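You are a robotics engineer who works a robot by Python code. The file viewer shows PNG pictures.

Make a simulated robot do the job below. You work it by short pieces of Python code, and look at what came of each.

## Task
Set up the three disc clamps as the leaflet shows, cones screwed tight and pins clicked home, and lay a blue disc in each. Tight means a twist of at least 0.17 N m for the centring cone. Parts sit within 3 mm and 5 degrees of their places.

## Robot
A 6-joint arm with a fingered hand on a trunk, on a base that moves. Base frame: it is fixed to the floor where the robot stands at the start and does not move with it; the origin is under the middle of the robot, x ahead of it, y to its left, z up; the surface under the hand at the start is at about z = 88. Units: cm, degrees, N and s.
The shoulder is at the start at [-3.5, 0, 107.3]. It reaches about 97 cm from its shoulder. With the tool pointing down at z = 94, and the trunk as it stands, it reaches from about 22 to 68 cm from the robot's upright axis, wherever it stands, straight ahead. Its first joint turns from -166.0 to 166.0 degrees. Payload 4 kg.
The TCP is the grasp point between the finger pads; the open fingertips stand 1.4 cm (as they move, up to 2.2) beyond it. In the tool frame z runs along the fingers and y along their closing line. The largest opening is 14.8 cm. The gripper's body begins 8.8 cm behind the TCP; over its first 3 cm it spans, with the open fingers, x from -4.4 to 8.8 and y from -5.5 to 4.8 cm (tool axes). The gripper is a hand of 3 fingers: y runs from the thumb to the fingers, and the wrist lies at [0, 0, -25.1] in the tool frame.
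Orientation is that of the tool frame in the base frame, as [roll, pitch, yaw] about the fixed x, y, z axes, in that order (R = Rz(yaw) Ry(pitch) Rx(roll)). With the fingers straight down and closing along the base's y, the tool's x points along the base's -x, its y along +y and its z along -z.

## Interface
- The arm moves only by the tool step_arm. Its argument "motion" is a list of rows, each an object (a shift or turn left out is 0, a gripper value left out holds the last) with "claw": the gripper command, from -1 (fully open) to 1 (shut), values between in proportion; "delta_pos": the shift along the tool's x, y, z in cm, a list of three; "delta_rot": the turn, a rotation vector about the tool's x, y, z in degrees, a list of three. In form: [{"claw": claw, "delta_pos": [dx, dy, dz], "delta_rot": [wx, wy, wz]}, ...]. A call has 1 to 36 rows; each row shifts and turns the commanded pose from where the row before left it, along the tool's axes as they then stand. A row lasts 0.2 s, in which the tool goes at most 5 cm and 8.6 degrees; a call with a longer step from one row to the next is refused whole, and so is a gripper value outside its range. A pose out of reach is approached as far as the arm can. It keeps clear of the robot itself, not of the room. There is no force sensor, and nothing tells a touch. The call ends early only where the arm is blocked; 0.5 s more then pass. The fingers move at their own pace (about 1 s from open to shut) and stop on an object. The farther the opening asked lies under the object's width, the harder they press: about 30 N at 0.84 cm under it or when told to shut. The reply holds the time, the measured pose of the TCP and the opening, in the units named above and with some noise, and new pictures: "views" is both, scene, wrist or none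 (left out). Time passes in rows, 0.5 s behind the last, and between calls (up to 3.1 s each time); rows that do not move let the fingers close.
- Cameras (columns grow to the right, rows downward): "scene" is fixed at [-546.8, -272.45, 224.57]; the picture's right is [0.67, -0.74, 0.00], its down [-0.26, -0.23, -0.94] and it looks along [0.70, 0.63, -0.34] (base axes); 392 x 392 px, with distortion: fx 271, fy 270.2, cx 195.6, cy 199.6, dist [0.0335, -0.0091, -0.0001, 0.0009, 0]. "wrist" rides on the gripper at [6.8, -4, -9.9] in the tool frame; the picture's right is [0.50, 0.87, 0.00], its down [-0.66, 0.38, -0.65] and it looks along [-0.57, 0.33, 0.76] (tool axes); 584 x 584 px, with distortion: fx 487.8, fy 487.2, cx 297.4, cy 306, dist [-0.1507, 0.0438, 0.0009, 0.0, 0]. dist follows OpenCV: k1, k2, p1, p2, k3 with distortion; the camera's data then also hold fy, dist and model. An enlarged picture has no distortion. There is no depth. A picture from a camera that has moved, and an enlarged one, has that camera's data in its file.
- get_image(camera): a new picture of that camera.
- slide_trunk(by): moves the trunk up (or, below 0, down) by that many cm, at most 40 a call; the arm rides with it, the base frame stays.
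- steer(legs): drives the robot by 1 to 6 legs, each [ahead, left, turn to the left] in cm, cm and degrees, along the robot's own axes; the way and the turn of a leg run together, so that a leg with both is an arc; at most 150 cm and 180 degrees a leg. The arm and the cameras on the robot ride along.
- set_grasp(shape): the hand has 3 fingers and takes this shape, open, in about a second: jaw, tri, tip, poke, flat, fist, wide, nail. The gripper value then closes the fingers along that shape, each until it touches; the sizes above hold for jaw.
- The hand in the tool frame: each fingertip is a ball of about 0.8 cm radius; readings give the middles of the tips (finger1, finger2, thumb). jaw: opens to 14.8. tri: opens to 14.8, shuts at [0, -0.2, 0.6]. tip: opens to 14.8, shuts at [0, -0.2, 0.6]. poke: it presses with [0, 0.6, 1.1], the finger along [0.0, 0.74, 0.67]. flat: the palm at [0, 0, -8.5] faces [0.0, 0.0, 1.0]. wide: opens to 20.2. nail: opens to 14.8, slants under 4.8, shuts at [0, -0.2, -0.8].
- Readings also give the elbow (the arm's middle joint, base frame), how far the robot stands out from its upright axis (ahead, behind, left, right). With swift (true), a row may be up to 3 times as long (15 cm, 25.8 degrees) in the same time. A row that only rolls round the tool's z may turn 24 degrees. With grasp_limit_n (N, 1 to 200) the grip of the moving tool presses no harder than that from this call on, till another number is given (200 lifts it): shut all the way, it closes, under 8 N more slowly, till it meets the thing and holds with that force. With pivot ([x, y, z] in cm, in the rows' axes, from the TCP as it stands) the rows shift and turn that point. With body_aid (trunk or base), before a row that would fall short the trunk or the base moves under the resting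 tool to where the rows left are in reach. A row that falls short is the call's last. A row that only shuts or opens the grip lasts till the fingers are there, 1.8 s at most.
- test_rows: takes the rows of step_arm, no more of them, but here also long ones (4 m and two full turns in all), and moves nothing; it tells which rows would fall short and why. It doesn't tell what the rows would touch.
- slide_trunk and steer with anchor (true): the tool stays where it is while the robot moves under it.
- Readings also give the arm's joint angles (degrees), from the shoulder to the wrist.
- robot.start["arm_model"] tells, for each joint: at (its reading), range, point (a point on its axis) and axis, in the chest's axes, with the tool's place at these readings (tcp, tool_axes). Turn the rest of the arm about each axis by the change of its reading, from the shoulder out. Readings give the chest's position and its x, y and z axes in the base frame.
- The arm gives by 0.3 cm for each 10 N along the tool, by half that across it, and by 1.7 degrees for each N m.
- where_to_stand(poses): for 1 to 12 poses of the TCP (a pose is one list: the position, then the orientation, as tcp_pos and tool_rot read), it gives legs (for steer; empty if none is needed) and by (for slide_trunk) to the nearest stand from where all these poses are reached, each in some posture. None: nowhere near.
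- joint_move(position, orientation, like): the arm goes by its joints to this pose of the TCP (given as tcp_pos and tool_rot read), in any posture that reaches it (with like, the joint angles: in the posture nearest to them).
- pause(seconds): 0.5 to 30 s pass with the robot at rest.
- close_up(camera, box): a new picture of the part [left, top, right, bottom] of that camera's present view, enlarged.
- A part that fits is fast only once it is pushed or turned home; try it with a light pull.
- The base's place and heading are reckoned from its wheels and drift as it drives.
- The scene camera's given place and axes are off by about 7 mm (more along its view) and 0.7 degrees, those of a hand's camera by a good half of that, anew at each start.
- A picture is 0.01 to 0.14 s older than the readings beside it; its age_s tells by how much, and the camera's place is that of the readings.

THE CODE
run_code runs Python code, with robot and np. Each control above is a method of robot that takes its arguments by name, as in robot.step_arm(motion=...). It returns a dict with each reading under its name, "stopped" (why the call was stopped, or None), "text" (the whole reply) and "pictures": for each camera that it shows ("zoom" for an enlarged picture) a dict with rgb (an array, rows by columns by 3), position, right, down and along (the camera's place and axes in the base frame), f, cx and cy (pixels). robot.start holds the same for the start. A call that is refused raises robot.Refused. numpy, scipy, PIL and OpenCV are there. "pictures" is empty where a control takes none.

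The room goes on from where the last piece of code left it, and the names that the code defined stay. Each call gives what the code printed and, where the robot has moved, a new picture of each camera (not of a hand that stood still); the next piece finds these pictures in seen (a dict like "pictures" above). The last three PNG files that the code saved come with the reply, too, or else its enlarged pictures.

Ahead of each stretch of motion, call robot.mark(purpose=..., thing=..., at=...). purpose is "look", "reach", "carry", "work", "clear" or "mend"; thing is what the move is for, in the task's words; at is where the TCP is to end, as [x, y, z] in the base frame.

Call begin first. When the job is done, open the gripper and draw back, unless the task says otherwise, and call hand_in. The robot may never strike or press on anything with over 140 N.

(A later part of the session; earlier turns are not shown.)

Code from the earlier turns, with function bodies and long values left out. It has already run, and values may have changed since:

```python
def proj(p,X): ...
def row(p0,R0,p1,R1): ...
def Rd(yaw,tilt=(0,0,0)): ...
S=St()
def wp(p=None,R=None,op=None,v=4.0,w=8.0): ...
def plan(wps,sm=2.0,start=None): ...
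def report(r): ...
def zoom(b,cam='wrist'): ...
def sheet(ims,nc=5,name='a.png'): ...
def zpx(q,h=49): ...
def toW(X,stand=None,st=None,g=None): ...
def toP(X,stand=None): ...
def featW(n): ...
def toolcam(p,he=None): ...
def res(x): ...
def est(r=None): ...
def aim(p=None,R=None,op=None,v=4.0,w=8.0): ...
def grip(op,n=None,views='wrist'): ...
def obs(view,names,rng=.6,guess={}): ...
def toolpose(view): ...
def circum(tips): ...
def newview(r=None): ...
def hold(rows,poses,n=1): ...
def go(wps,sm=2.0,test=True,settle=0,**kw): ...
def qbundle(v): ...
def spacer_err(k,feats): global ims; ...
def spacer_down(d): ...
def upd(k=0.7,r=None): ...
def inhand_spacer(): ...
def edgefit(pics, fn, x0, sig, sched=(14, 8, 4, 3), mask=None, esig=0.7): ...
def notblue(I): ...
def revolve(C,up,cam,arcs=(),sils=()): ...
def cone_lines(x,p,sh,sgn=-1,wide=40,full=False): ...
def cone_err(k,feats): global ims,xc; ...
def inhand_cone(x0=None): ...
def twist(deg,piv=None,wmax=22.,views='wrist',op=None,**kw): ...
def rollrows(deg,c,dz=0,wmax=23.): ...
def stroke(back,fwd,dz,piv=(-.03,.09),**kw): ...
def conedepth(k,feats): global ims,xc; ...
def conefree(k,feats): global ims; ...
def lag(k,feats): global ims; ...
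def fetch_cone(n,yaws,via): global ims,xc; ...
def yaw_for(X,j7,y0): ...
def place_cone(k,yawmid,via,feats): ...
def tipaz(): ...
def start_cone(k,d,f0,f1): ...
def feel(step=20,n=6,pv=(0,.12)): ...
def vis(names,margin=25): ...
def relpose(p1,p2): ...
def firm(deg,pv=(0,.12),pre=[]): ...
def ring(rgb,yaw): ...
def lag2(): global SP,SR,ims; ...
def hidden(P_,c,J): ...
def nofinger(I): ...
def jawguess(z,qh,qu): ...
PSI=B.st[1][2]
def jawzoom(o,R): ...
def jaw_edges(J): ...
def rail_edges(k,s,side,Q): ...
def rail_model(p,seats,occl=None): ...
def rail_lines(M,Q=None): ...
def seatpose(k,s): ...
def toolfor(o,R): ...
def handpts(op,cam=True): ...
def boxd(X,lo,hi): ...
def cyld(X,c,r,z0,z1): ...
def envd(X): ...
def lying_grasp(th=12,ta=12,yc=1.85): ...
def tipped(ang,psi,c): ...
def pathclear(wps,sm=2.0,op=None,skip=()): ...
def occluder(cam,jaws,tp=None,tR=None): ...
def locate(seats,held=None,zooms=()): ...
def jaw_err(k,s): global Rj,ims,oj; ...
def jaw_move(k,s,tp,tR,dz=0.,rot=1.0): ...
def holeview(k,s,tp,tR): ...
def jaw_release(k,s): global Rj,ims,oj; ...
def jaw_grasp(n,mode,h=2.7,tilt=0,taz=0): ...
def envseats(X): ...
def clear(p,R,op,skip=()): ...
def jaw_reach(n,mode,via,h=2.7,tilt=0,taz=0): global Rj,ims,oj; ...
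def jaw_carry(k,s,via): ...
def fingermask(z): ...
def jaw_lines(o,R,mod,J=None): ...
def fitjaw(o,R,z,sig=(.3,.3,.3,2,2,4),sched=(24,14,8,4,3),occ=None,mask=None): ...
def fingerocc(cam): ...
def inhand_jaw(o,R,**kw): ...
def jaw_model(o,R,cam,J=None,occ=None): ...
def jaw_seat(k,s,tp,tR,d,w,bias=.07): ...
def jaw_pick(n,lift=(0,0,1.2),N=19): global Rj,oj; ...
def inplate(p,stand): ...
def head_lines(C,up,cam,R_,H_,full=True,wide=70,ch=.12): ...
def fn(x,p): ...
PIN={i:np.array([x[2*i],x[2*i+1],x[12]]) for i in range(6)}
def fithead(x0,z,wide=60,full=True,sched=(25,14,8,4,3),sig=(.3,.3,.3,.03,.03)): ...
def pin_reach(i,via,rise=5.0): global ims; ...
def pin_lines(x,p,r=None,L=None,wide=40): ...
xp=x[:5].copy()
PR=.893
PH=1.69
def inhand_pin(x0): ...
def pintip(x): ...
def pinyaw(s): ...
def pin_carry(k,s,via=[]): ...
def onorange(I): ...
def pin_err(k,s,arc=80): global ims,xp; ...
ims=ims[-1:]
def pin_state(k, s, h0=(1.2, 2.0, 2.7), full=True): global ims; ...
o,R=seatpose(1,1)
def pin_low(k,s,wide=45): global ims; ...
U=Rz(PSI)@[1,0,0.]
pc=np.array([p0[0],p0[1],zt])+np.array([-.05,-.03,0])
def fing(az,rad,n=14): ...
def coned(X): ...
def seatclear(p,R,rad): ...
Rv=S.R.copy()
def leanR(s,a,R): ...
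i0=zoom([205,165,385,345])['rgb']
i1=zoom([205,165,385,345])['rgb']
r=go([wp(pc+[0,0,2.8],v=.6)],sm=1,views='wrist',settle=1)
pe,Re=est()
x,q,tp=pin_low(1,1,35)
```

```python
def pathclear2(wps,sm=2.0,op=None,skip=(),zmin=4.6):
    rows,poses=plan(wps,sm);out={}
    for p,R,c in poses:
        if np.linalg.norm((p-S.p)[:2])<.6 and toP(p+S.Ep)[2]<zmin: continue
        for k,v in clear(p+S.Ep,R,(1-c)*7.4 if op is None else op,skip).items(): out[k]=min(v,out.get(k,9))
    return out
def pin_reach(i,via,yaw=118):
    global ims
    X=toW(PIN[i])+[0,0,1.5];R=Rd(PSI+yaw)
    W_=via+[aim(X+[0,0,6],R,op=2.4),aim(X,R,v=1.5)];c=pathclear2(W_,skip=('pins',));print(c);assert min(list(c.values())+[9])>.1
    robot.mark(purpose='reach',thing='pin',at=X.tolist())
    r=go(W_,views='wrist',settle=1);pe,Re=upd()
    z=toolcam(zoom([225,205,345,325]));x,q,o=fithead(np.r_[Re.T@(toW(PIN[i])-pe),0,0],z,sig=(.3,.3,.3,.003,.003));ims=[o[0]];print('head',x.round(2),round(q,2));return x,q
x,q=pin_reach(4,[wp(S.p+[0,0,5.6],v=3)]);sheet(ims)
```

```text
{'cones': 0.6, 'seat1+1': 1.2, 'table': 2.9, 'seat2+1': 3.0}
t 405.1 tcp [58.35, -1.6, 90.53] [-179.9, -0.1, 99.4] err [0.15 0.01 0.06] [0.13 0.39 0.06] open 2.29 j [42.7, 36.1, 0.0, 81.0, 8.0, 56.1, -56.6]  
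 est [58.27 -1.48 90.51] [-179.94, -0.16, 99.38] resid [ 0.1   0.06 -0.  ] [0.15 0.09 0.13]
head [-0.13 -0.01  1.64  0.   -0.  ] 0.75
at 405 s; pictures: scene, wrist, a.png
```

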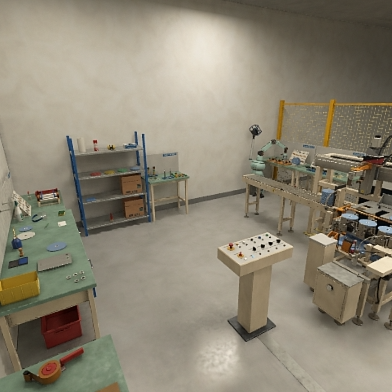

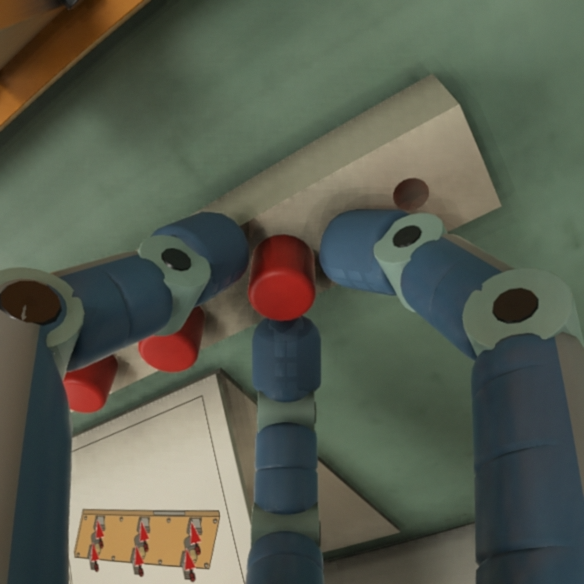

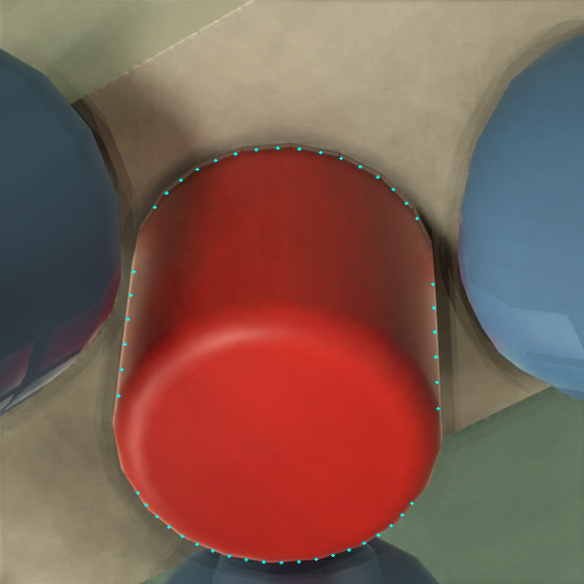

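```python
def pin_take(x):
    global ims,xp
    dz=float(np.clip(x[2]-1.47,-.1,.25));dt=np.array([x[0]+.57*(x[2]-1.55)+.0,x[1]-.33*(x[2]-1.55),0]);dt[:2]*=.8;assert np.linalg.norm(dt)<.35;dt[2]=dz
    p1=S.p+S.R@dt;rw=row(S.p,S.R,p1,S.R);rw['claw']=S.claw
    r=robot.step_arm(motion=[rw,dict(claw=1.0)],grasp_limit_n=7,views='none');S.p=p1;S.claw=1.0;report(r)
    r=grip(None,11,views='none');assert .9<r['opening']<1.7
    robot.mark(purpose='carry',thing='pin',at=(S.p+S.Ep+[0,0,3.6]).tolist())
    r=go([wp(S.p+[0,0,3.6],v=1.5)],sm=1,views='wrist');print(r['fingertips']);ims=[];xp,q=inhand_pin(np.array([-.05,0,1.42,0,0]));print(xp.round(3),round(q,2));assert q>.55 and np.abs(xp[3:]).max()<.07
    return ims[0]
i0=pin_take(x)
d,tp,tR,Hw=pin_carry(1,-1);sheet([i0]+ims,2)
```

```text
t 406.2 tcp [58.41, -1.58, 90.33] [180.0, -0.1, 99.3] err [0.23 0.09 0.03] [ 0.15  0.29 -0.04] open 1.37 j [42.8, 36.4, 0.0, 80.8, 8.1, 56.0, -56.7]  
t 406.8 tcp [58.39, -1.58, 90.32] [180.0, -0.1, 99.3] err [0.21 0.09 0.02] [ 0.15  0.29 -0.04] open 1.29 j [42.8, 36.4, 0.0, 80.8, 8.0, 56.0, -56.7]  
 tips [[1.16, 0.79, 0.63], [-1.17, 0.79, 0.51], [0.01, -1.46, 0.61]]
t 408.0 tcp [58.09, -1.65, 93.85] [180.0, -0.1, 99.3] err [-0.09  0.02 -0.05] [ 0.15  0.29 -0.04] open 1.29 j [43.2, 33.7, 0.0, 79.3, 7.7, 60.1, -56.5]  
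[[1.14, 0.71, 0.67], [-1.17, 0.79, 0.51], [0.01, -1.46, 0.61]]
[-0.103  0.083  1.42   0.002 -0.001] 0.94
{'pins': 2.3, 'cones': 0.3, 'seat1-1': 1.0}
t 412.2 tcp [41.33, 24.2, 93.85] [180.0, 0.0, 11.5] err [ 0.02 -0.07  0.2 ] [0.08 0.29 0.19] open 1.29 j [28.4, -4.2, 0.0, 138.9, 7.7, 37.0, 43.9]  
 est [41.33 24.23 93.79] [-179.99, -0.03, 11.45] resid [-0.02 -0.14  0.11] [ 0.02 -0.03  0.2 ]
 locate [ 0.02  0.   -0.04  0.01 -0.   -0.03] 0.94
 pin [-0.086  0.065  1.41   0.009 -0.007] 0.86 hole-seat [0.05 0.08 1.2 ] 1.0 d [-0.069  0.097 -0.641] axis [0.005 0.008 1.   ]
at 412 s; pictures: scene, wrist, a.png
```

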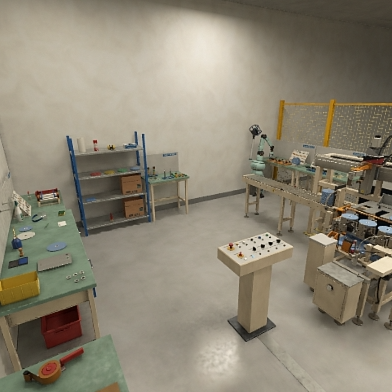

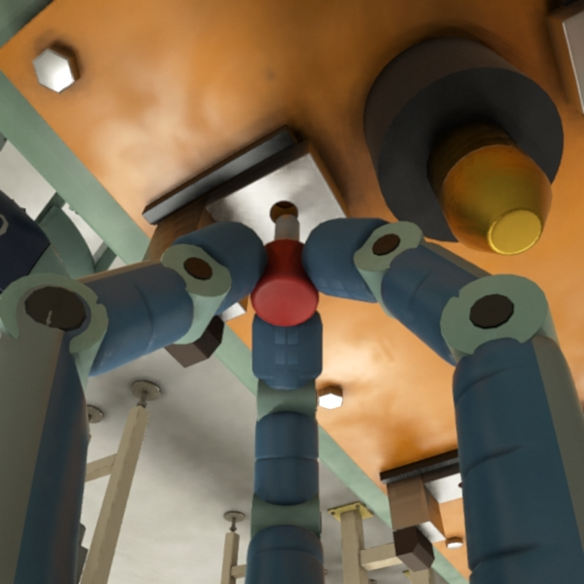

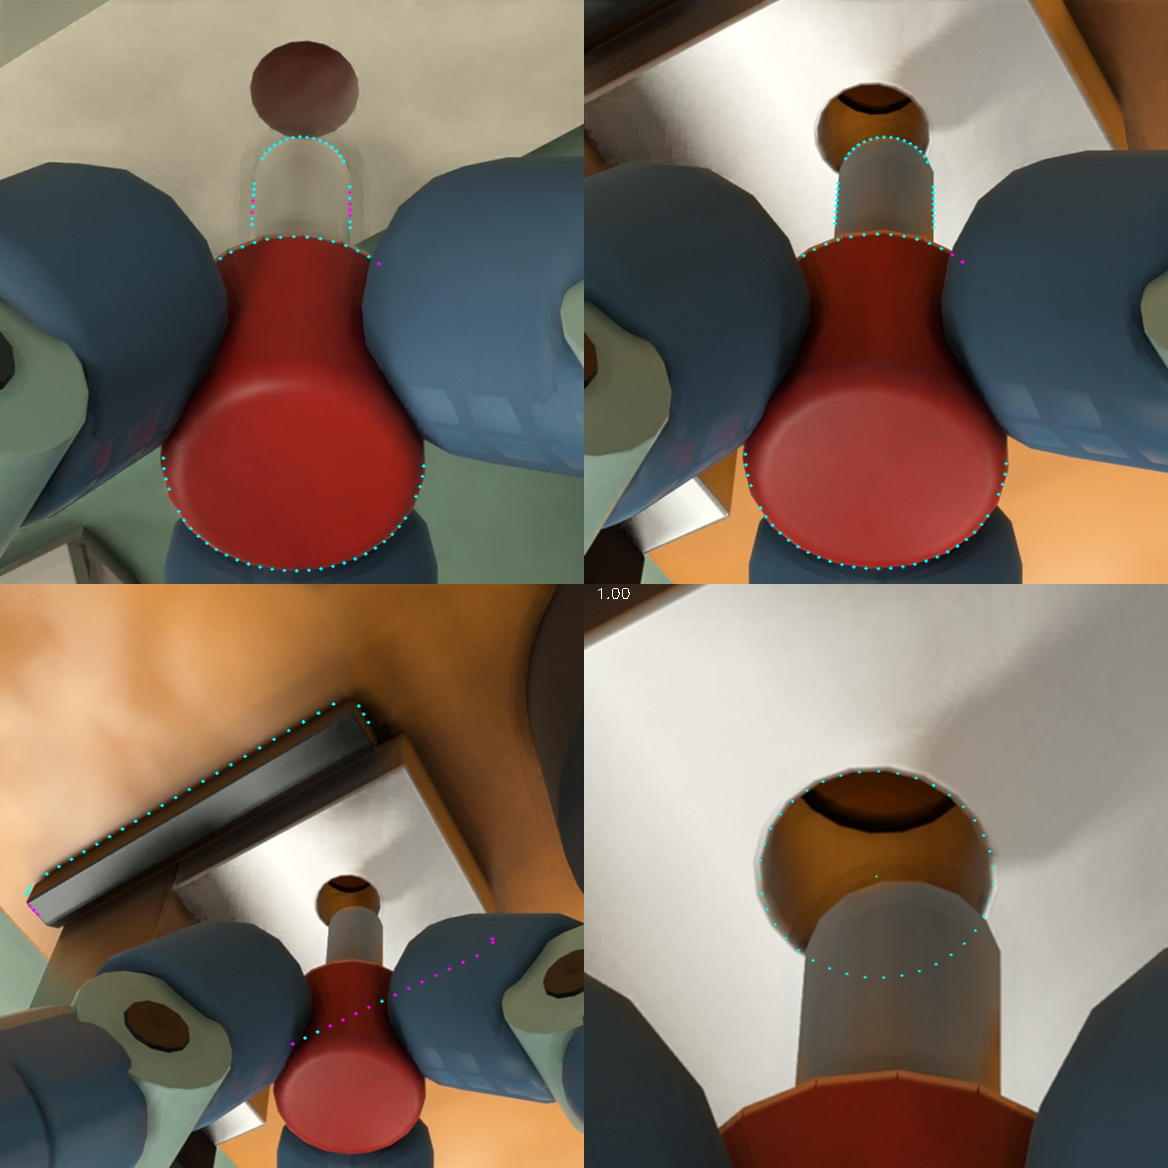

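```python
def pin_insert(k,s,d,depth=.62):
    global ims
    o,R=seatpose(k,s);robot.mark(purpose='carry',thing='pin',at=(S.p+S.Ep+d-[0,0,depth]).tolist())
    keep=[]
    if np.linalg.norm(d[:2])>.06:
        r=go([wp(S.p+d+[0,0,.27],v=.5)],sm=1,views='wrist');d,tp,tR,Hw=pin_err(k,s,60);keep=[ims[0]]
    assert np.linalg.norm(d[:2])<.17
    p1=S.p+d*[.8,.8,1]
    r=go([wp(p1+[0,0,.12],v=.5),wp(p1-[0,0,depth],v=.45)],sm=1,views='wrist');ims=[];x1,q=inhand_pin(xp);print('in hand',x1.round(3),round(q,2),'moved',(x1-xp).round(2));ims=keep+ims
    return abs(x1[2]-xp[2])<.17 and np.abs(x1[3:]-xp[3:]).max()<.06
print(pin_insert(1,-1,d));sheet(ims)
```

```text
t 412.9 tcp [41.47, 24.42, 93.41] [180.0, 0.0, 11.6] err [0.23 0.06 0.13] [0.08 0.29 0.29] open 1.29 j [28.1, -3.8, 0.0, 139.2, 7.7, 36.2, 44.1]  
 locate [-0.03 -0.07 -0.05 -0.06  0.02 -0.06] 0.92
 pin [-0.087  0.064  1.41   0.007 -0.008] 0.82 hole-seat [0.04 0.07 1.2 ] 1.0 d [-0.051 -0.033 -0.242] axis [0.005 0.01  1.   ]
t 413.9 tcp [41.14, 24.4, 92.5] [180.0, 0.0, 11.5] err [-0.06  0.06  0.08] [0.08 0.29 0.19] open 1.3 j [28.1, -2.6, 0.0, 140.0, 8.1, 34.3, 43.7]  
in hand [-0.08   0.06   1.353  0.043 -0.031] 0.74 moved [ 0.01 -0.   -0.06  0.04 -0.02]
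True
at 414 s; pictures: scene, wrist, a.png
```

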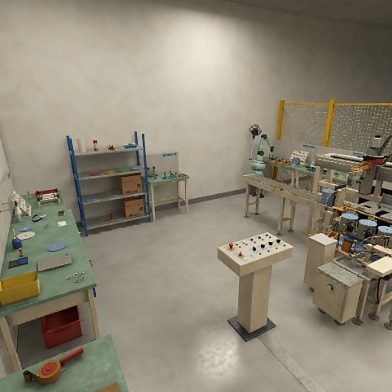

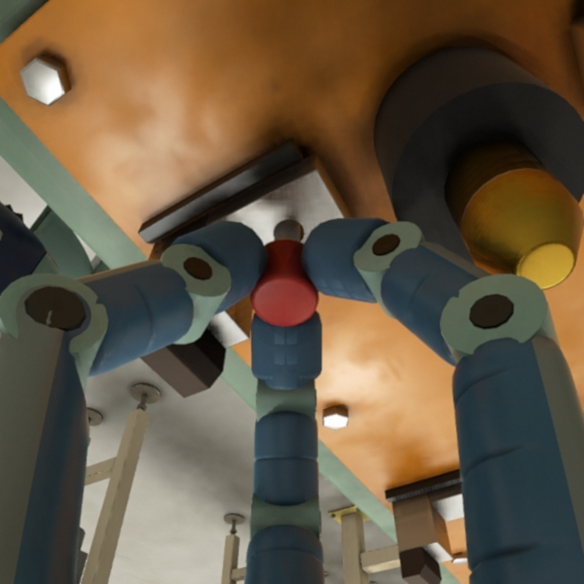

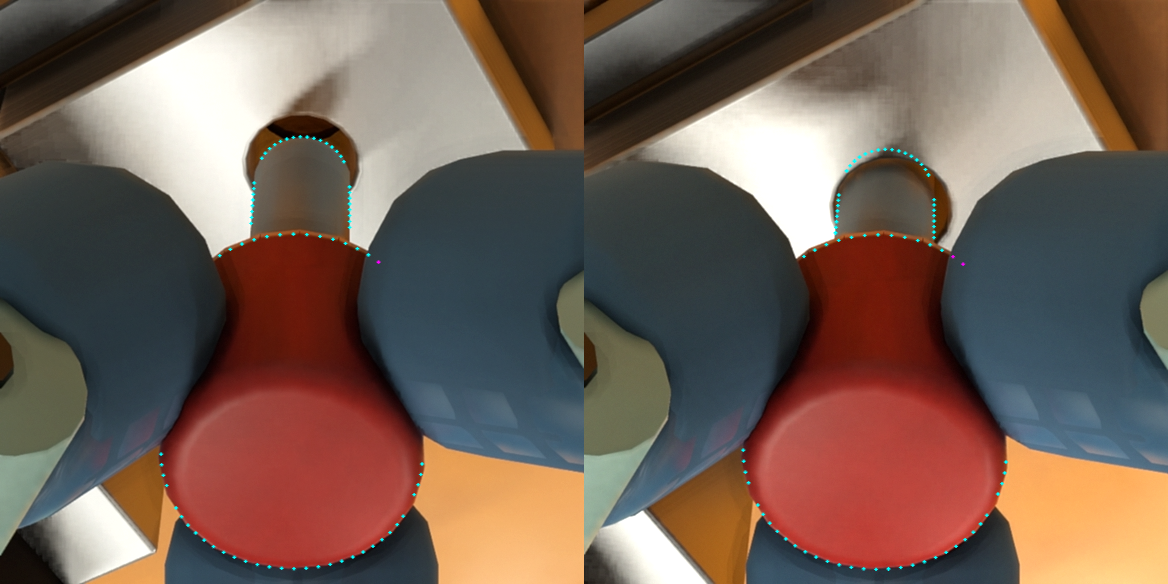

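```python
def pin_release(k,s):
    o,R=seatpose(k,s)
    robot.mark(purpose='work',thing='pin (let go, then press home)',at=(S.p+S.Ep+[0,0,1.9]).tolist())
    r=go([wp(None,op=1.8),wp(S.p,v=.01),wp(S.p+[0,0,.1],v=.12),wp(S.p+[0,0,1.95],v=1.5)],sm=1,views='wrist');pe,Re=upd()
    x,q,tp,tR=pin_state(k,s,h0=(1.2,2.3,2.8));print('head bottom',x.round(2),round(q,2),'tcp',(tp-o).round(2));return x,q,tp
x,q,tp=pin_release(1,-1);sheet(ims)
```

```text
t 415.0 tcp [41.27, 24.4, 94.53] [179.9, 0.0, 11.6] err [0.07 0.06 0.16] [-0.01  0.27  0.29] open 1.65 j [28.3, -5.4, 0.0, 138.7, 7.4, 38.2, 44.4]  
 est [41.3  24.42 94.48] [179.91, -0.08, 11.52] resid [0.07 0.07 0.  ] [-0.07 -0.09  0.22]
 locate [-0.08 -0.06 -0.14  0.03 -0.02 -0.1 ] 0.95
   [ 0.01 -0.    1.22] 0.8
   [-0.06  0.09  2.3 ] 0.76
   [-0.04  0.07  2.64] 0.52
head bottom [ 0.01 -0.    1.22] 0.8 tcp [-0.    0.12  6.14]
at 415 s; pictures: scene, wrist, a.png
```

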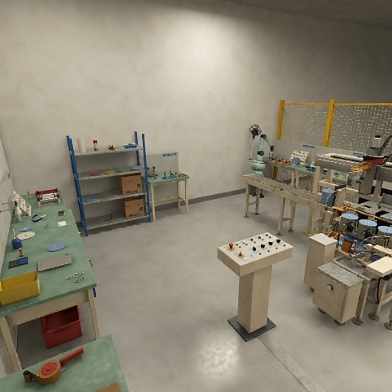

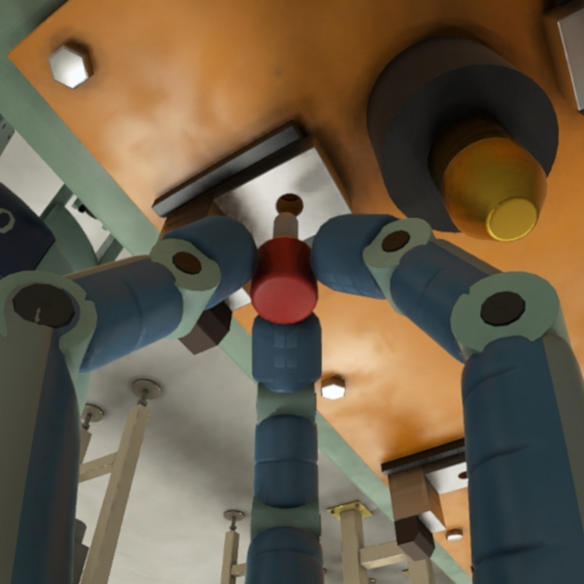

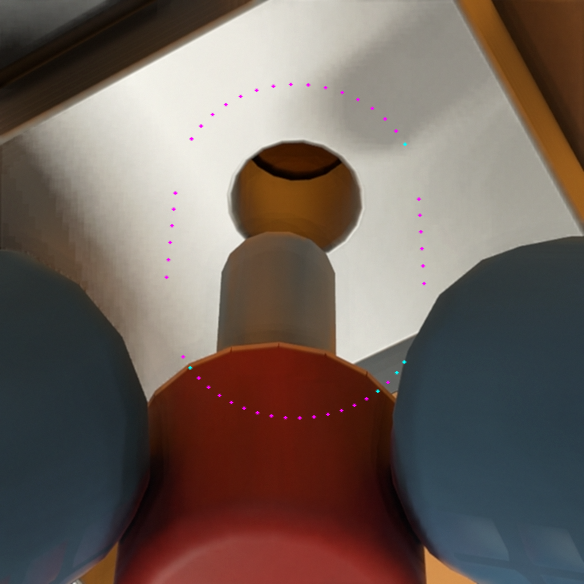

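```python
print(S.last['fingertips'])
robot.mark(purpose='mend',thing='pin',at=(S.p+S.Ep).tolist())
r=grip(None,9);ims=[];xp,q=inhand_pin(xp);print(xp.round(3),q);
d,tp,tR,Hw=pin_err(1,-1);sheet(ims)
```

```text
[[1.51, 0.73, 0.59], [-1.28, 0.83, 0.54], [-0.02, -1.72, 0.56]]
t 415.8 tcp [41.27, 24.39, 94.51] [180.0, 0.0, 11.6] err [0.07 0.05 0.14] [0.08 0.29 0.29] open 1.39 j [28.3, -5.3, 0.0, 138.7, 7.4, 38.2, 44.4]  
 tips [[1.25, 0.77, 0.63], [-1.19, 0.7, 0.5], [-0.01, -1.4, 0.54]]
[-0.089  0.059  1.539  0.006  0.022] 0.9102564102564102
 locate [-0.06 -0.04 -0.04  0.03 -0.01 -0.14] 0.91
 pin [-0.096  0.062  1.549  0.005  0.023] 0.91 hole-seat [0.05 0.07 1.2 ] 1.0 d [ 0.014 -0.15  -1.146] axis [ 0.008 -0.022  1.   ]
at 416 s; pictures: scene, wrist, a.png
```

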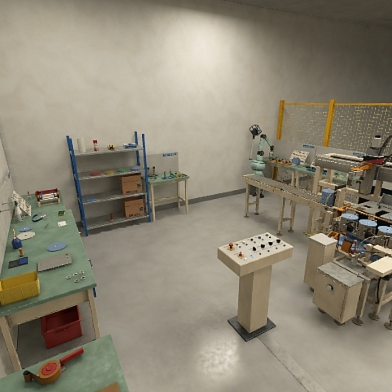

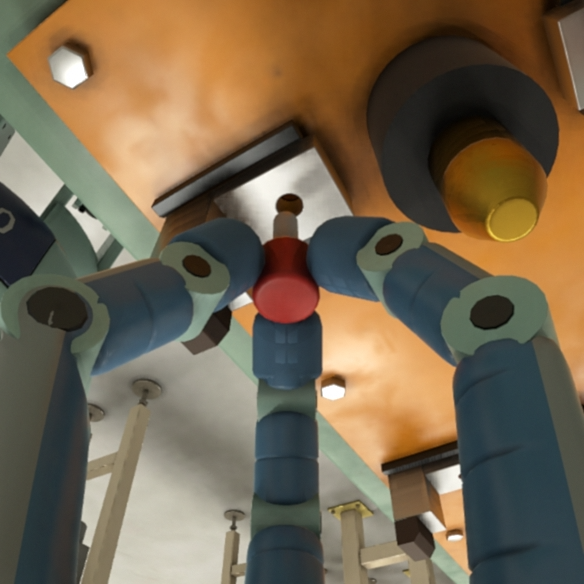

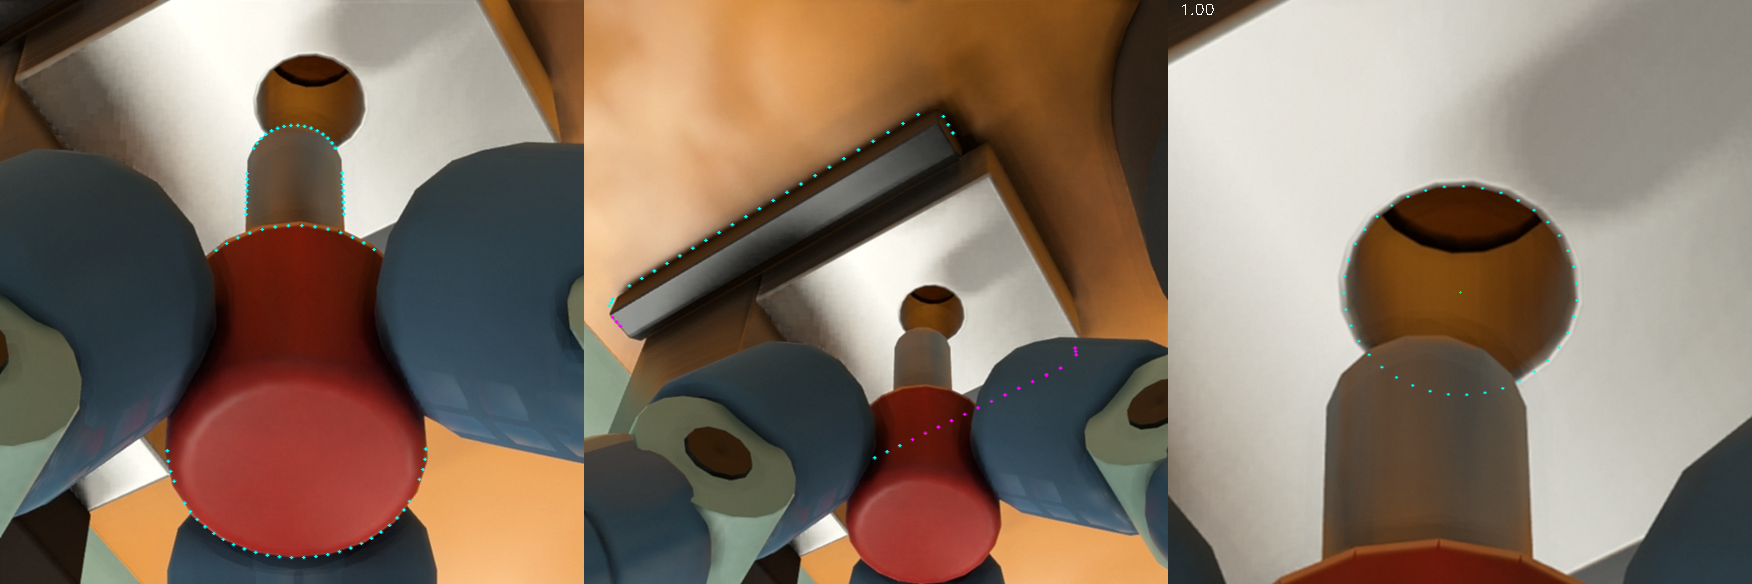

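```python
def pin_insert(k,s,d,depth=.62,purpose='carry'):
    global ims
    o,R=seatpose(k,s);robot.mark(purpose=purpose,thing='pin',at=(S.p+S.Ep+d-[0,0,depth]).tolist())
    keep=[]
    if np.linalg.norm(d[:2])>.06:
        r=go([wp(S.p+d+[0,0,.27],v=.7)],sm=1,views='wrist');d,tp,tR,Hw=pin_err(k,s,60);keep=[ims[0]]
    assert np.linalg.norm(d[:2])<.17
    p1=S.p+d*[.8,.8,1]
    r=go([wp(p1+[0,0,.12],v=.5),wp(p1-[0,0,depth],v=.45)],sm=1,views='wrist');ims=[];x1,q=inhand_pin(xp);print('in hand',x1.round(3),round(q,2),'moved',(x1-xp).round(2));ims=keep+ims
    return abs(x1[2]-xp[2])<.17 and np.abs(x1[3:]-xp[3:]).max()<.06
print(pin_insert(1,-1,d,.65,'mend'));sheet(ims)
```

```text
t 416.9 tcp [41.28, 24.2, 93.48] [180.0, 0.0, 11.5] err [ 0.06  0.01 -0.01] [0.08 0.29 0.19] open 1.43 j [28.3, -4.0, 0.0, 139.2, 7.7, 36.5, 43.9]  
 locate [-0.04  0.07 -0.12 -0.04  0.01 -0.11] 0.97
 pin [-0.126  0.06   1.459 -0.027  0.035] 0.8 hole-seat [0.05 0.07 1.2 ] 1.0 d [-0.027 -0.056 -0.31 ] axis [-0.022 -0.04   1.   ]
t 418.1 tcp [41.24, 24.22, 92.75] [180.0, 0.0, 11.5] err [0.05 0.08 0.22] [0.08 0.29 0.19] open 1.43 j [28.3, -2.7, 0.0, 139.6, 8.0, 34.9, 43.6]  
in hand [-0.119  0.057  1.409  0.011  0.015] 0.72 moved [ 0.01 -0.   -0.05  0.04 -0.02]
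True
at 418 s; pictures: scene, wrist, a.png
```

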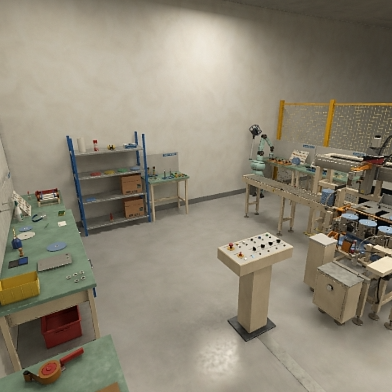

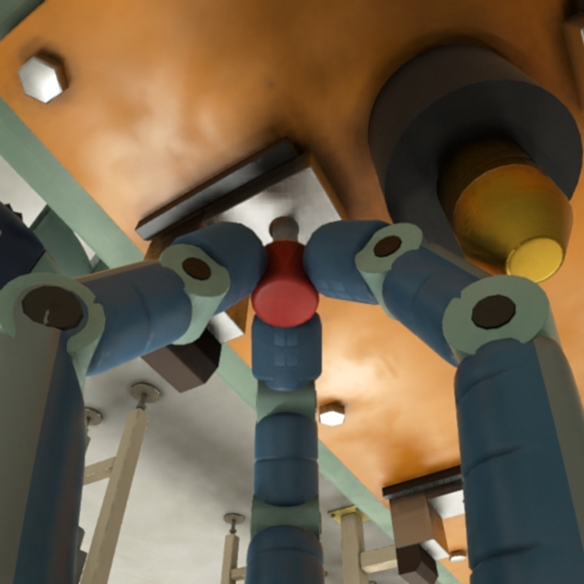

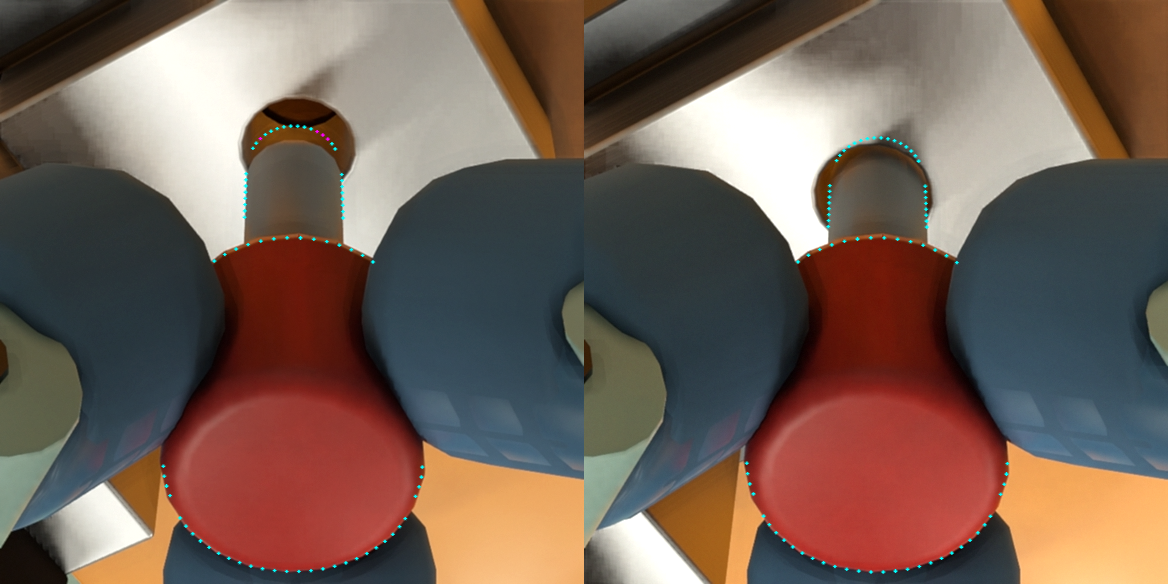

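```python
r=go([wp(S.p+[0,0,-.25],v=.5)],sm=1,views='none')
robot.mark(purpose='work',thing='pin (let go, then press home)',at=(S.p+S.Ep+[0,0,1.9]).tolist())
r=grip(2.2)
ims=[];z=toolcam(zoom([210,170,370,330]));sheet([z['rgb']])
```

```text
t 418.8 tcp [41.24, 24.25, 92.5] [180.0, 0.0, 11.5] err [0.05 0.11 0.22] [0.08 0.29 0.19] open 1.43 j [28.1, -2.5, 0.0, 139.9, 8.1, 34.2, 43.6]  
t 419.8 tcp [41.21, 24.26, 92.51] [180.0, 0.0, 11.5] err [0.02 0.12 0.23] [0.08 0.29 0.19] open 2.0 j [28.2, -2.5, 0.0, 140.0, 8.1, 34.2, 43.6]  
 tips [[1.56, 0.8, 0.64], [-1.53, 0.91, 0.41], [-0.06, -1.76, 0.57]]
at 420 s; pictures: scene, wrist, a.png
```

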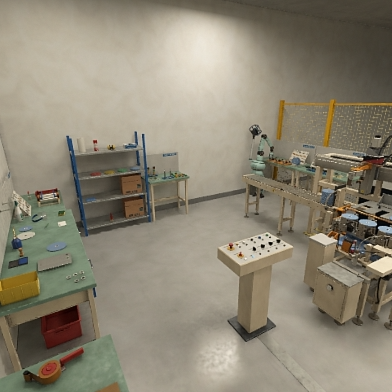

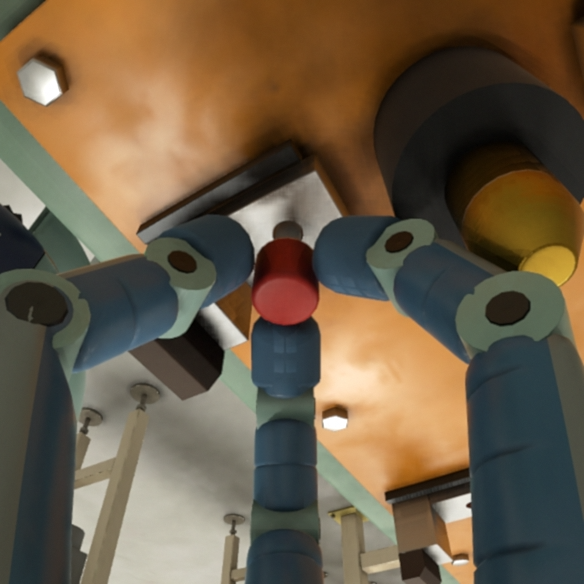

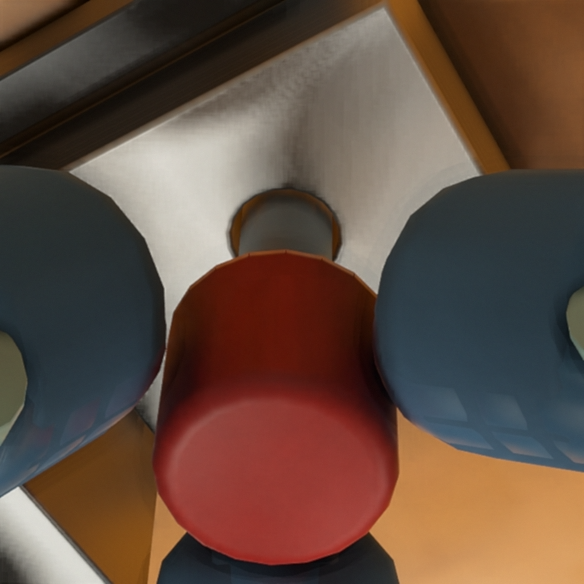

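```python
def pin_state(k,s,h0=(2.3,2.8)):
    global ims
    o,R=seatpose(k,s);ims=[]
    tp,tR,q2=locate([(a,b) for a in(1,2,3) for b in(1,-1)],None,[(o+R@[1,0,0],4.5)]);ims=[]
    Hc=tR.T@(o+[0,0,2.9]-tp);z=toolcam(zpx(proj(toolcam(S.last['pictures']['wrist']),Hc)[0],66));n=tR.T@[0,0,1.]
    def fn(x,p): return head_lines(tR.T@(o+x-tp),n,p['position'],PR,PH,True,60)
    C=[]
    for h in h0:
        x,q,oo=edgefit(z,fn,np.array([0,0,h],float),[.08,.08,1.],sched=(20,12,8,4,3));uv=proj(z,np.vstack(fn(x,z)[:1])).round().astype(int)
        c=proj(z,tR.T@(o+x+[0,0,1.0]-tp))[0].round().astype(int);px=z['rgb'][c[1],c[0]].astype(float)
        C.append((q*(px[0]>1.8*px[1]),x,oo[0]));print('  ',x.round(2),round(q,2),px)
    q,x,im=max(C,key=lambda t:t[0]);ims.append(im);return x,q,tp,tR
def pin_rise(k,s):
    o,R=seatpose(k,s);pe,Re=est()
    r=go([wp(S.p+[0,0,o[2]+6.3-pe[2]],v=1.5)],sm=1,views='wrist');pe,Re=upd()
    x,q,tp,tR=pin_state(k,s);print('head bottom',x.round(2),round(q,2),'tcp',(tp-o).round(2));return x,q,tp
x,q,tp=pin_rise(1,-1);sheet(ims)
```

```text
t 420.7 tcp [41.15, 24.28, 94.35] [179.9, 0.0, 11.6] err [-0.04  0.14  0.03] [-0.01  0.27  0.29] open 2.27 j [28.7, -5.2, 0.0, 138.7, 7.5, 38.1, 43.8]  
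 est [41.22 24.25 94.34] [179.95, -0.03, 11.52] resid [-0.05  0.05 -0.09] [-0.03 -0.    0.17]
 locate [ 0.05  0.19  0.12 -0.01 -0.01  0.02] 0.92
   [-0.    0.16  2.81] 0.65 [130.  57.  51.]
   [-0.    0.16  2.82] 0.65 [130.  57.  51.]
head bottom [-0.    0.16  2.81] 0.65 tcp [0.09 0.16 6.25]
at 421 s; pictures: scene, wrist, a.png
```

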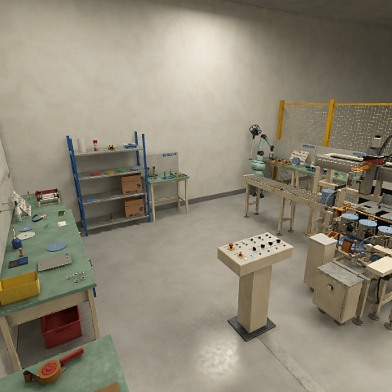

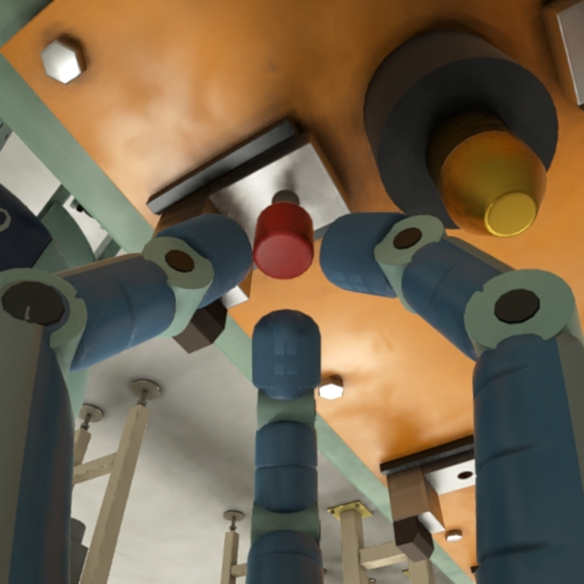

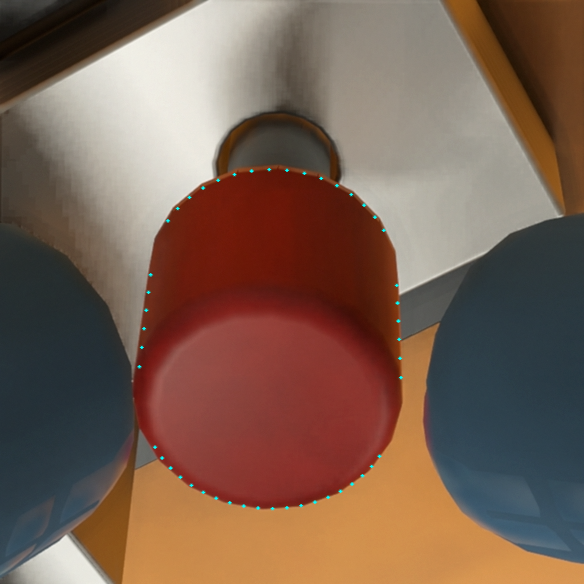

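```python
def pin_press(k,s,x,tp,z=3.0):
    global pc,Rv
    o,R=seatpose(k,s);dxy=(o+.6*x-tp)*[1,1,0];p0=S.p+dxy;zt=S.p[2]+(o[2]-tp[2]);pc=np.array([p0[0],p0[1],zt]);Rv=S.R.copy()
    robot.mark(purpose='work',thing='pin (press home)',at=(o+[0,0,4.0]).tolist())
    r=go([wp(p0,op=0.3,v=1.0)],sm=1,views='none',grasp_limit_n=30);assert r['opening']<.9
    r=go([wp(pc+[0,0,z],v=.7)],sm=1,views='wrist',settle=1);pe,Re=est();print(r['fingertips'],'give',(pe-(S.p+S.Ep)).round(2),'z',round(pe[2]-o[2],2))
    x,q,tp=pin_low(k,s,35);print('tcp',(tp-o).round(2));return x,q,tp
def pin_low(k,s,wide=45):
    global ims
    o,R=seatpose(k,s);ims=[]
    tp,tR,q2=locate([(a,b) for a in(1,2,3) for b in(1,-1)],None,[(o+R@[1,0,0],4.5)]);ims=ims[-1:]
    H=tR.T@(o+[0,0,1.2]-tp);z=toolcam(zpx(proj(toolcam(S.last['pictures']['wrist']),H)[0],55));n=tR.T@[0,0,1.]
    def fn(x,p): return revolve(tR.T@(o+x-tp),n,p['position'],arcs=[(PR,0,-wide,wide,24)],sils=[])
    x,q,oo=edgefit(z,fn,np.array([0,0,1.3],float),[.03,.03,1.],sched=(20,10,6,4,3));print('head bottom',x.round(2),round(q,2));ims.append(oo[0]);return x,q,tp
x,q,tp=pin_press(1,-1,x,tp);sheet(ims)
```

```text
t 422.1 tcp [41.06, 24.19, 94.38] [180.0, 0.0, 11.5] err [-0.05  0.11  0.06] [0.08 0.29 0.19] open 0.45 j [28.9, -5.2, 0.0, 138.8, 7.6, 38.1, 43.6]  
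t 423.9 tcp [41.07, 24.2, 92.11] [-179.9, -0.1, 11.4] err [-0.04  0.12  1.05] [0.2  0.22 0.09] open 0.67 j [28.7, -1.8, 0.0, 140.1, 9.0, 33.5, 42.2]  
[[0.49, 0.45, 0.25], [-0.66, 0.53, 0.47], [0.08, -0.77, 0.39]] give [-0.07  0.04  0.95] z 3.87
 locate [ 0.02  0.01  0.01 -0.03 -0.   -0.11] 0.93
head bottom [ 0.01 -0.01  1.26] 0.92
tcp [-0.14 -0.07  3.86]
at 424 s; pictures: scene, wrist, a.png
```

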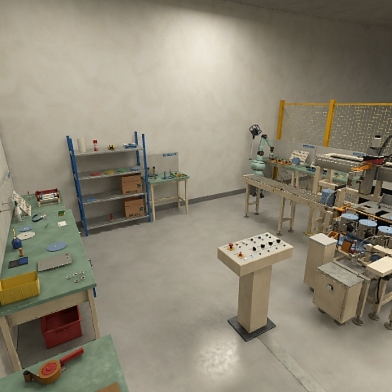

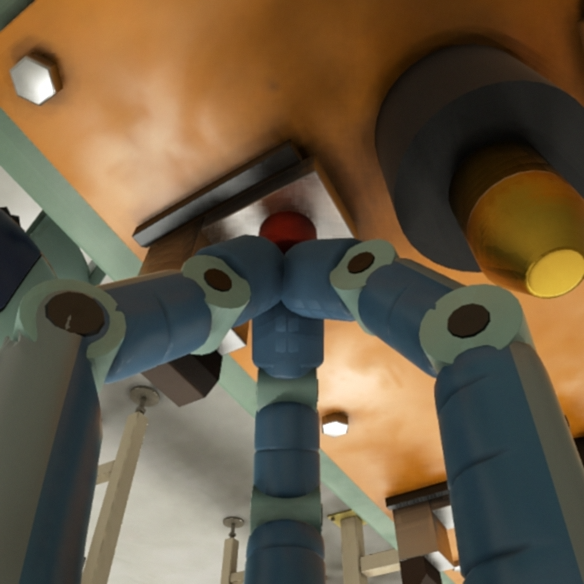

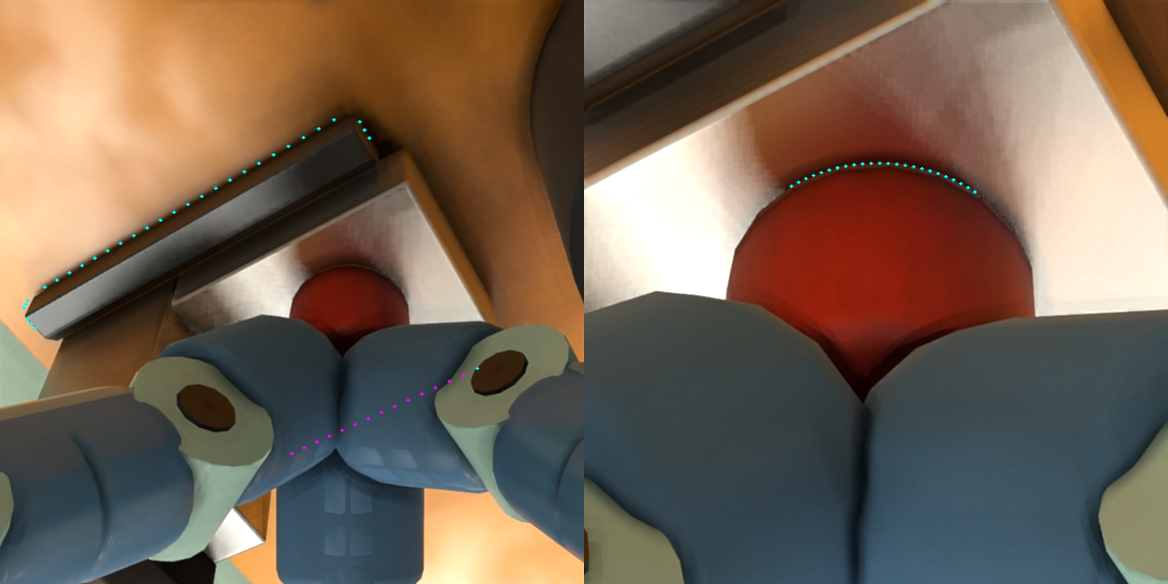

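```python
def pin_check(k,s,off,n=9):
    global ims
    o,R=seatpose(k,s);Rl=leanR(s,10.5,Rv);pl=pc+off+.05*s*U
    robot.mark(purpose='work',thing='pin (check with a light pull)',at=(o+[0,0,2.95]).tolist())
    r=go([wp(pc+[0,0,4.2],v=1.2),wp(pl+[0,0,4.25],Rl,op=1.7),wp(pl+[0,0,2.95],v=.8)],sm=1,views='none');pe,Re=est();print(r['fingertips'],'give',(pe-(S.p+S.Ep)).round(2),'z',round(pe[2]-o[2],2))
    r=grip(None,n);i0=zoom([205,165,385,345])['rgb']
    r=go([wp(S.p+[0,0,.45],v=.5)],sm=1,views='wrist');pe,Re=est();print(r['fingertips'],'give',(pe-(S.p+S.Ep)).round(2),'z',round(pe[2]-o[2],2))
    i1=zoom([205,165,385,345])['rgb'];x,q,tp=pin_low(k,s,30);print((tp-o).round(2));sheet([i0,i1,ims[-1]]);return x,q
x,q=pin_check(1,-1,np.array([.07,-.02,0]))
```

```text
Traceback (most recent call last):
  File "code132", line 9, in <module>
    x,q=pin_check(1,-1,np.array([.07,-.02,0]))
        ~~~~~~~~~^^^^^^^^^^^^^^^^^^^^^^^^^^^^^
  File "code132", line 5, in pin_check
    r=go([wp(pc+[0,0,4.2],v=1.2),wp(pl+[0,0,4.25],Rl,op=1.7),wp(pl+[0,0,2.95],v=.8)],sm=1,views='none');pe,Re=est();print(r['fingertips'],'give',(pe-(S.p+S.Ep)).round(2),'z',round(pe[2]-o[2],2))
  File "code31", line 13, in go
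    if 'every row is in reach' not in t['text']: raise RuntimeError(t['text'])
                                                 ^^^^^^^^^^^^^^^^^^^^^^^^^^^^^
RuntimeError: would fall short: row 4 (row 4: joint 3 at its end (1 is at the shoulder); short by 0.4 cm and 0.0 degrees; the last pose is in reach with the trunk moved by -5.0 cm; with body_aid the robot looks for a place from which the rows are in reach)
fingertips at the last pose, as now bent (base frame): [[41.8, 23.8, 90.9], [40.7, 23.5, 90.6], [41.1, 24.9, 90.7]]
at 424 s; pictures: scene, wrist
```

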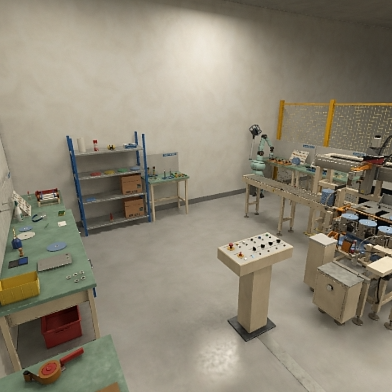

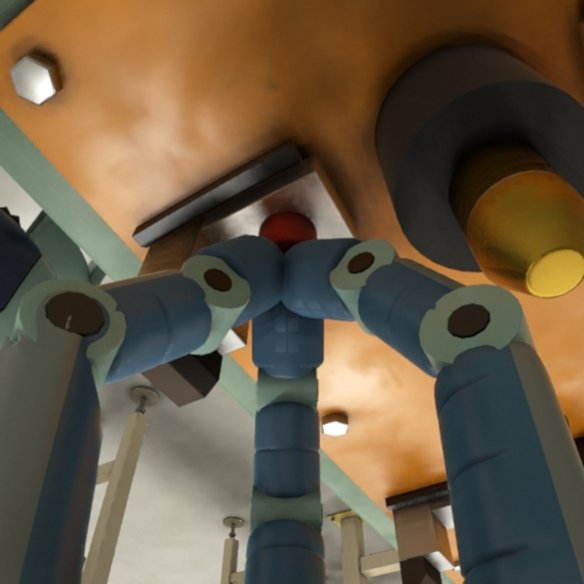

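```python
def reachok(W_,sm=1):
    rows,poses=plan(W_,sm);n=len(rows); sel=sorted(set(np.linspace(0,n-1,min(n,36)).round().astype(int)))
    pp=[(S.p,S.R,0)]+[poses[i] for i in sel]
    return robot.test_rows(motion=[row(a[0],a[1],b[0],b[1]) for a,b in zip(pp[:-1],pp[1:])])['text'].split('\n')[0]
for a in(9,8,7,6,5):
    Rl=leanR(-1,a,Rv);print(a,reachok([wp(pc+[0,0,4.2],v=1.2),wp(pc+[0,0,4.25],Rl,op=1.7),wp(pc+[0,0,2.95],v=.8)])[:150])
print([ (j['range']) for j in robot.start['arm_model']['joints']] if 'joints' in robot.start['arm_model'] else robot.start['arm_model'])
```

```text
9 every row is in reach
8 every row is in reach
7 every row is in reach
6 every row is in reach
5 every row is in reach
{'at': [19.55, -10.17, 0.0, 93.1, 3.24, 87.89, -109.4], 'range': [[-164.0, 164.0], [-84.0, 118.0], [0.0, 0.0], [2.0, 147.0], [-164.0, 164.0], [-115.0, 115.0], [-172.0, 172.0]], 'point': [[3.0, 0.0, -16.75], [3.0, 0.0, 0.0], [1.13, 0.66, 11.06], [0.3, 0.96, 37.52], [10.2, -2.56, 42.66], [32.18, -10.36, 45.55], [33.36, -10.36, 38.65]], 'axis': [[0.0, 0.0, -1.0], [0.3347, 0.9423, 0.0], [0.0, 0.0, 0.0], [0.3347, 0.9423, 0.0], [0.9352, -0.3321, 0.1231], [0.3276, 0.9432, 0.0561], [0.169, -0.0001, -0.9856]], 'slides': [False, False, False, False, False, False, False], 'tcp': [36.41, -10.36, 20.84], 'tool_axes': [[-0.9856, 0.0001, -0.169], [0.0001, 1.0, -0.0001], [0.169, -0.0001, -0.9856]]}
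at 424 s; pictures: scene, wrist
```

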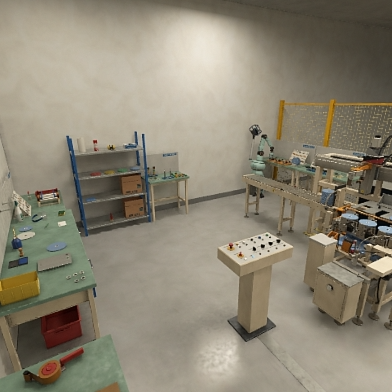

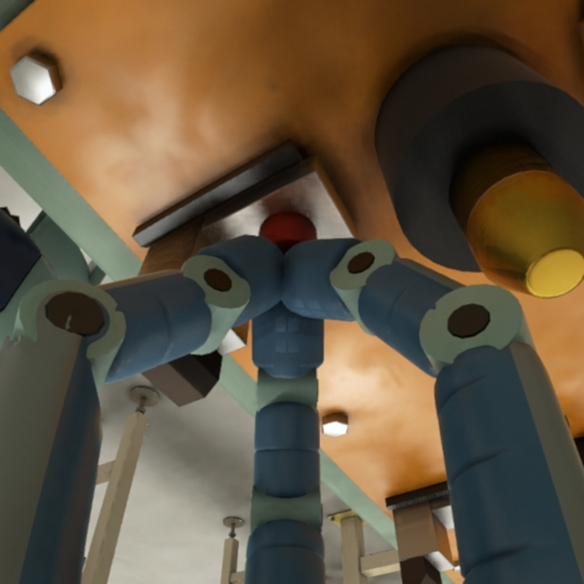

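```python
def pin_check(k,s,off,n=9,lean=10.5):
    global ims
    o,R=seatpose(k,s);Rl=leanR(s,lean,Rv);pl=pc+off+.05*s*U
    robot.mark(purpose='work',thing='pin (check with a light pull)',at=(o+[0,0,2.95]).tolist())
    r=go([wp(pc+[0,0,4.2],v=1.2),wp(pl+[0,0,4.25],Rl,op=1.7),wp(pl+[0,0,2.97],v=.8)],sm=1,views='none');pe,Re=est();print(r['fingertips'],'give',(pe-(S.p+S.Ep)).round(2),'z',round(pe[2]-o[2],2))
    r=grip(None,n);i0=zoom([205,165,385,345])['rgb']
    r=go([wp(S.p+[0,0,.45],v=.5)],sm=1,views='wrist');pe,Re=est();print(r['fingertips'],'give',(pe-(S.p+S.Ep)).round(2),'z',round(pe[2]-o[2],2))
    i1=zoom([205,165,385,345])['rgb'];x,q,tp=pin_low(k,s,30);print((tp-o).round(2));sheet([i0,i1,ims[-1]]);return x,q
x,q=pin_check(1,-1,np.array([.07,-.02,0]),lean=8.5)
```

```text
t 425.4 tcp [41.14, 24.07, 91.1] [175.6, -7.4, 11.7] err [ 0.01 -0.01  0.07] [-0.02  0.22  0.1 ] open 1.73 j [29.7, -4.3, 0.0, 146.7, 17.4, 21.6, 33.3]  
[[1.33, 0.83, 0.66], [-1.4, 0.87, 0.64], [-0.03, -1.77, 0.57]] give [ 0.01 -0.08  0.04] z 2.94
t 426.5 tcp [41.14, 24.06, 91.05] [175.8, -7.3, 11.8] err [ 0.01 -0.02  0.02] [0.15 0.36 0.22] open 1.48 j [29.7, -4.2, 0.0, 146.7, 17.4, 21.6, 33.2]  
 tips [[1.13, 0.73, 0.51], [-1.09, 0.68, 0.51], [-0.05, -1.53, 0.68]]
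t 427.3 tcp [41.14, 24.19, 91.37] [175.8, -7.3, 11.8] err [ 0.01  0.11 -0.11] [0.15 0.36 0.22] open 1.46 j [29.6, -4.8, 0.0, 146.6, 16.8, 22.2, 33.9]  
[[1.13, 0.73, 0.51], [-1.22, 0.74, 0.62], [-0.05, -1.53, 0.68]] give [ 0.06  0.01 -0.14] z 3.21
 locate [-0.03 -0.02 -0.01  0.02 -0.01 -0.01] 0.82
head bottom [-0.02  0.02  1.39] 1.0
[ 0.02 -0.11  3.23]
at 427 s; pictures: scene, wrist, a.png
```

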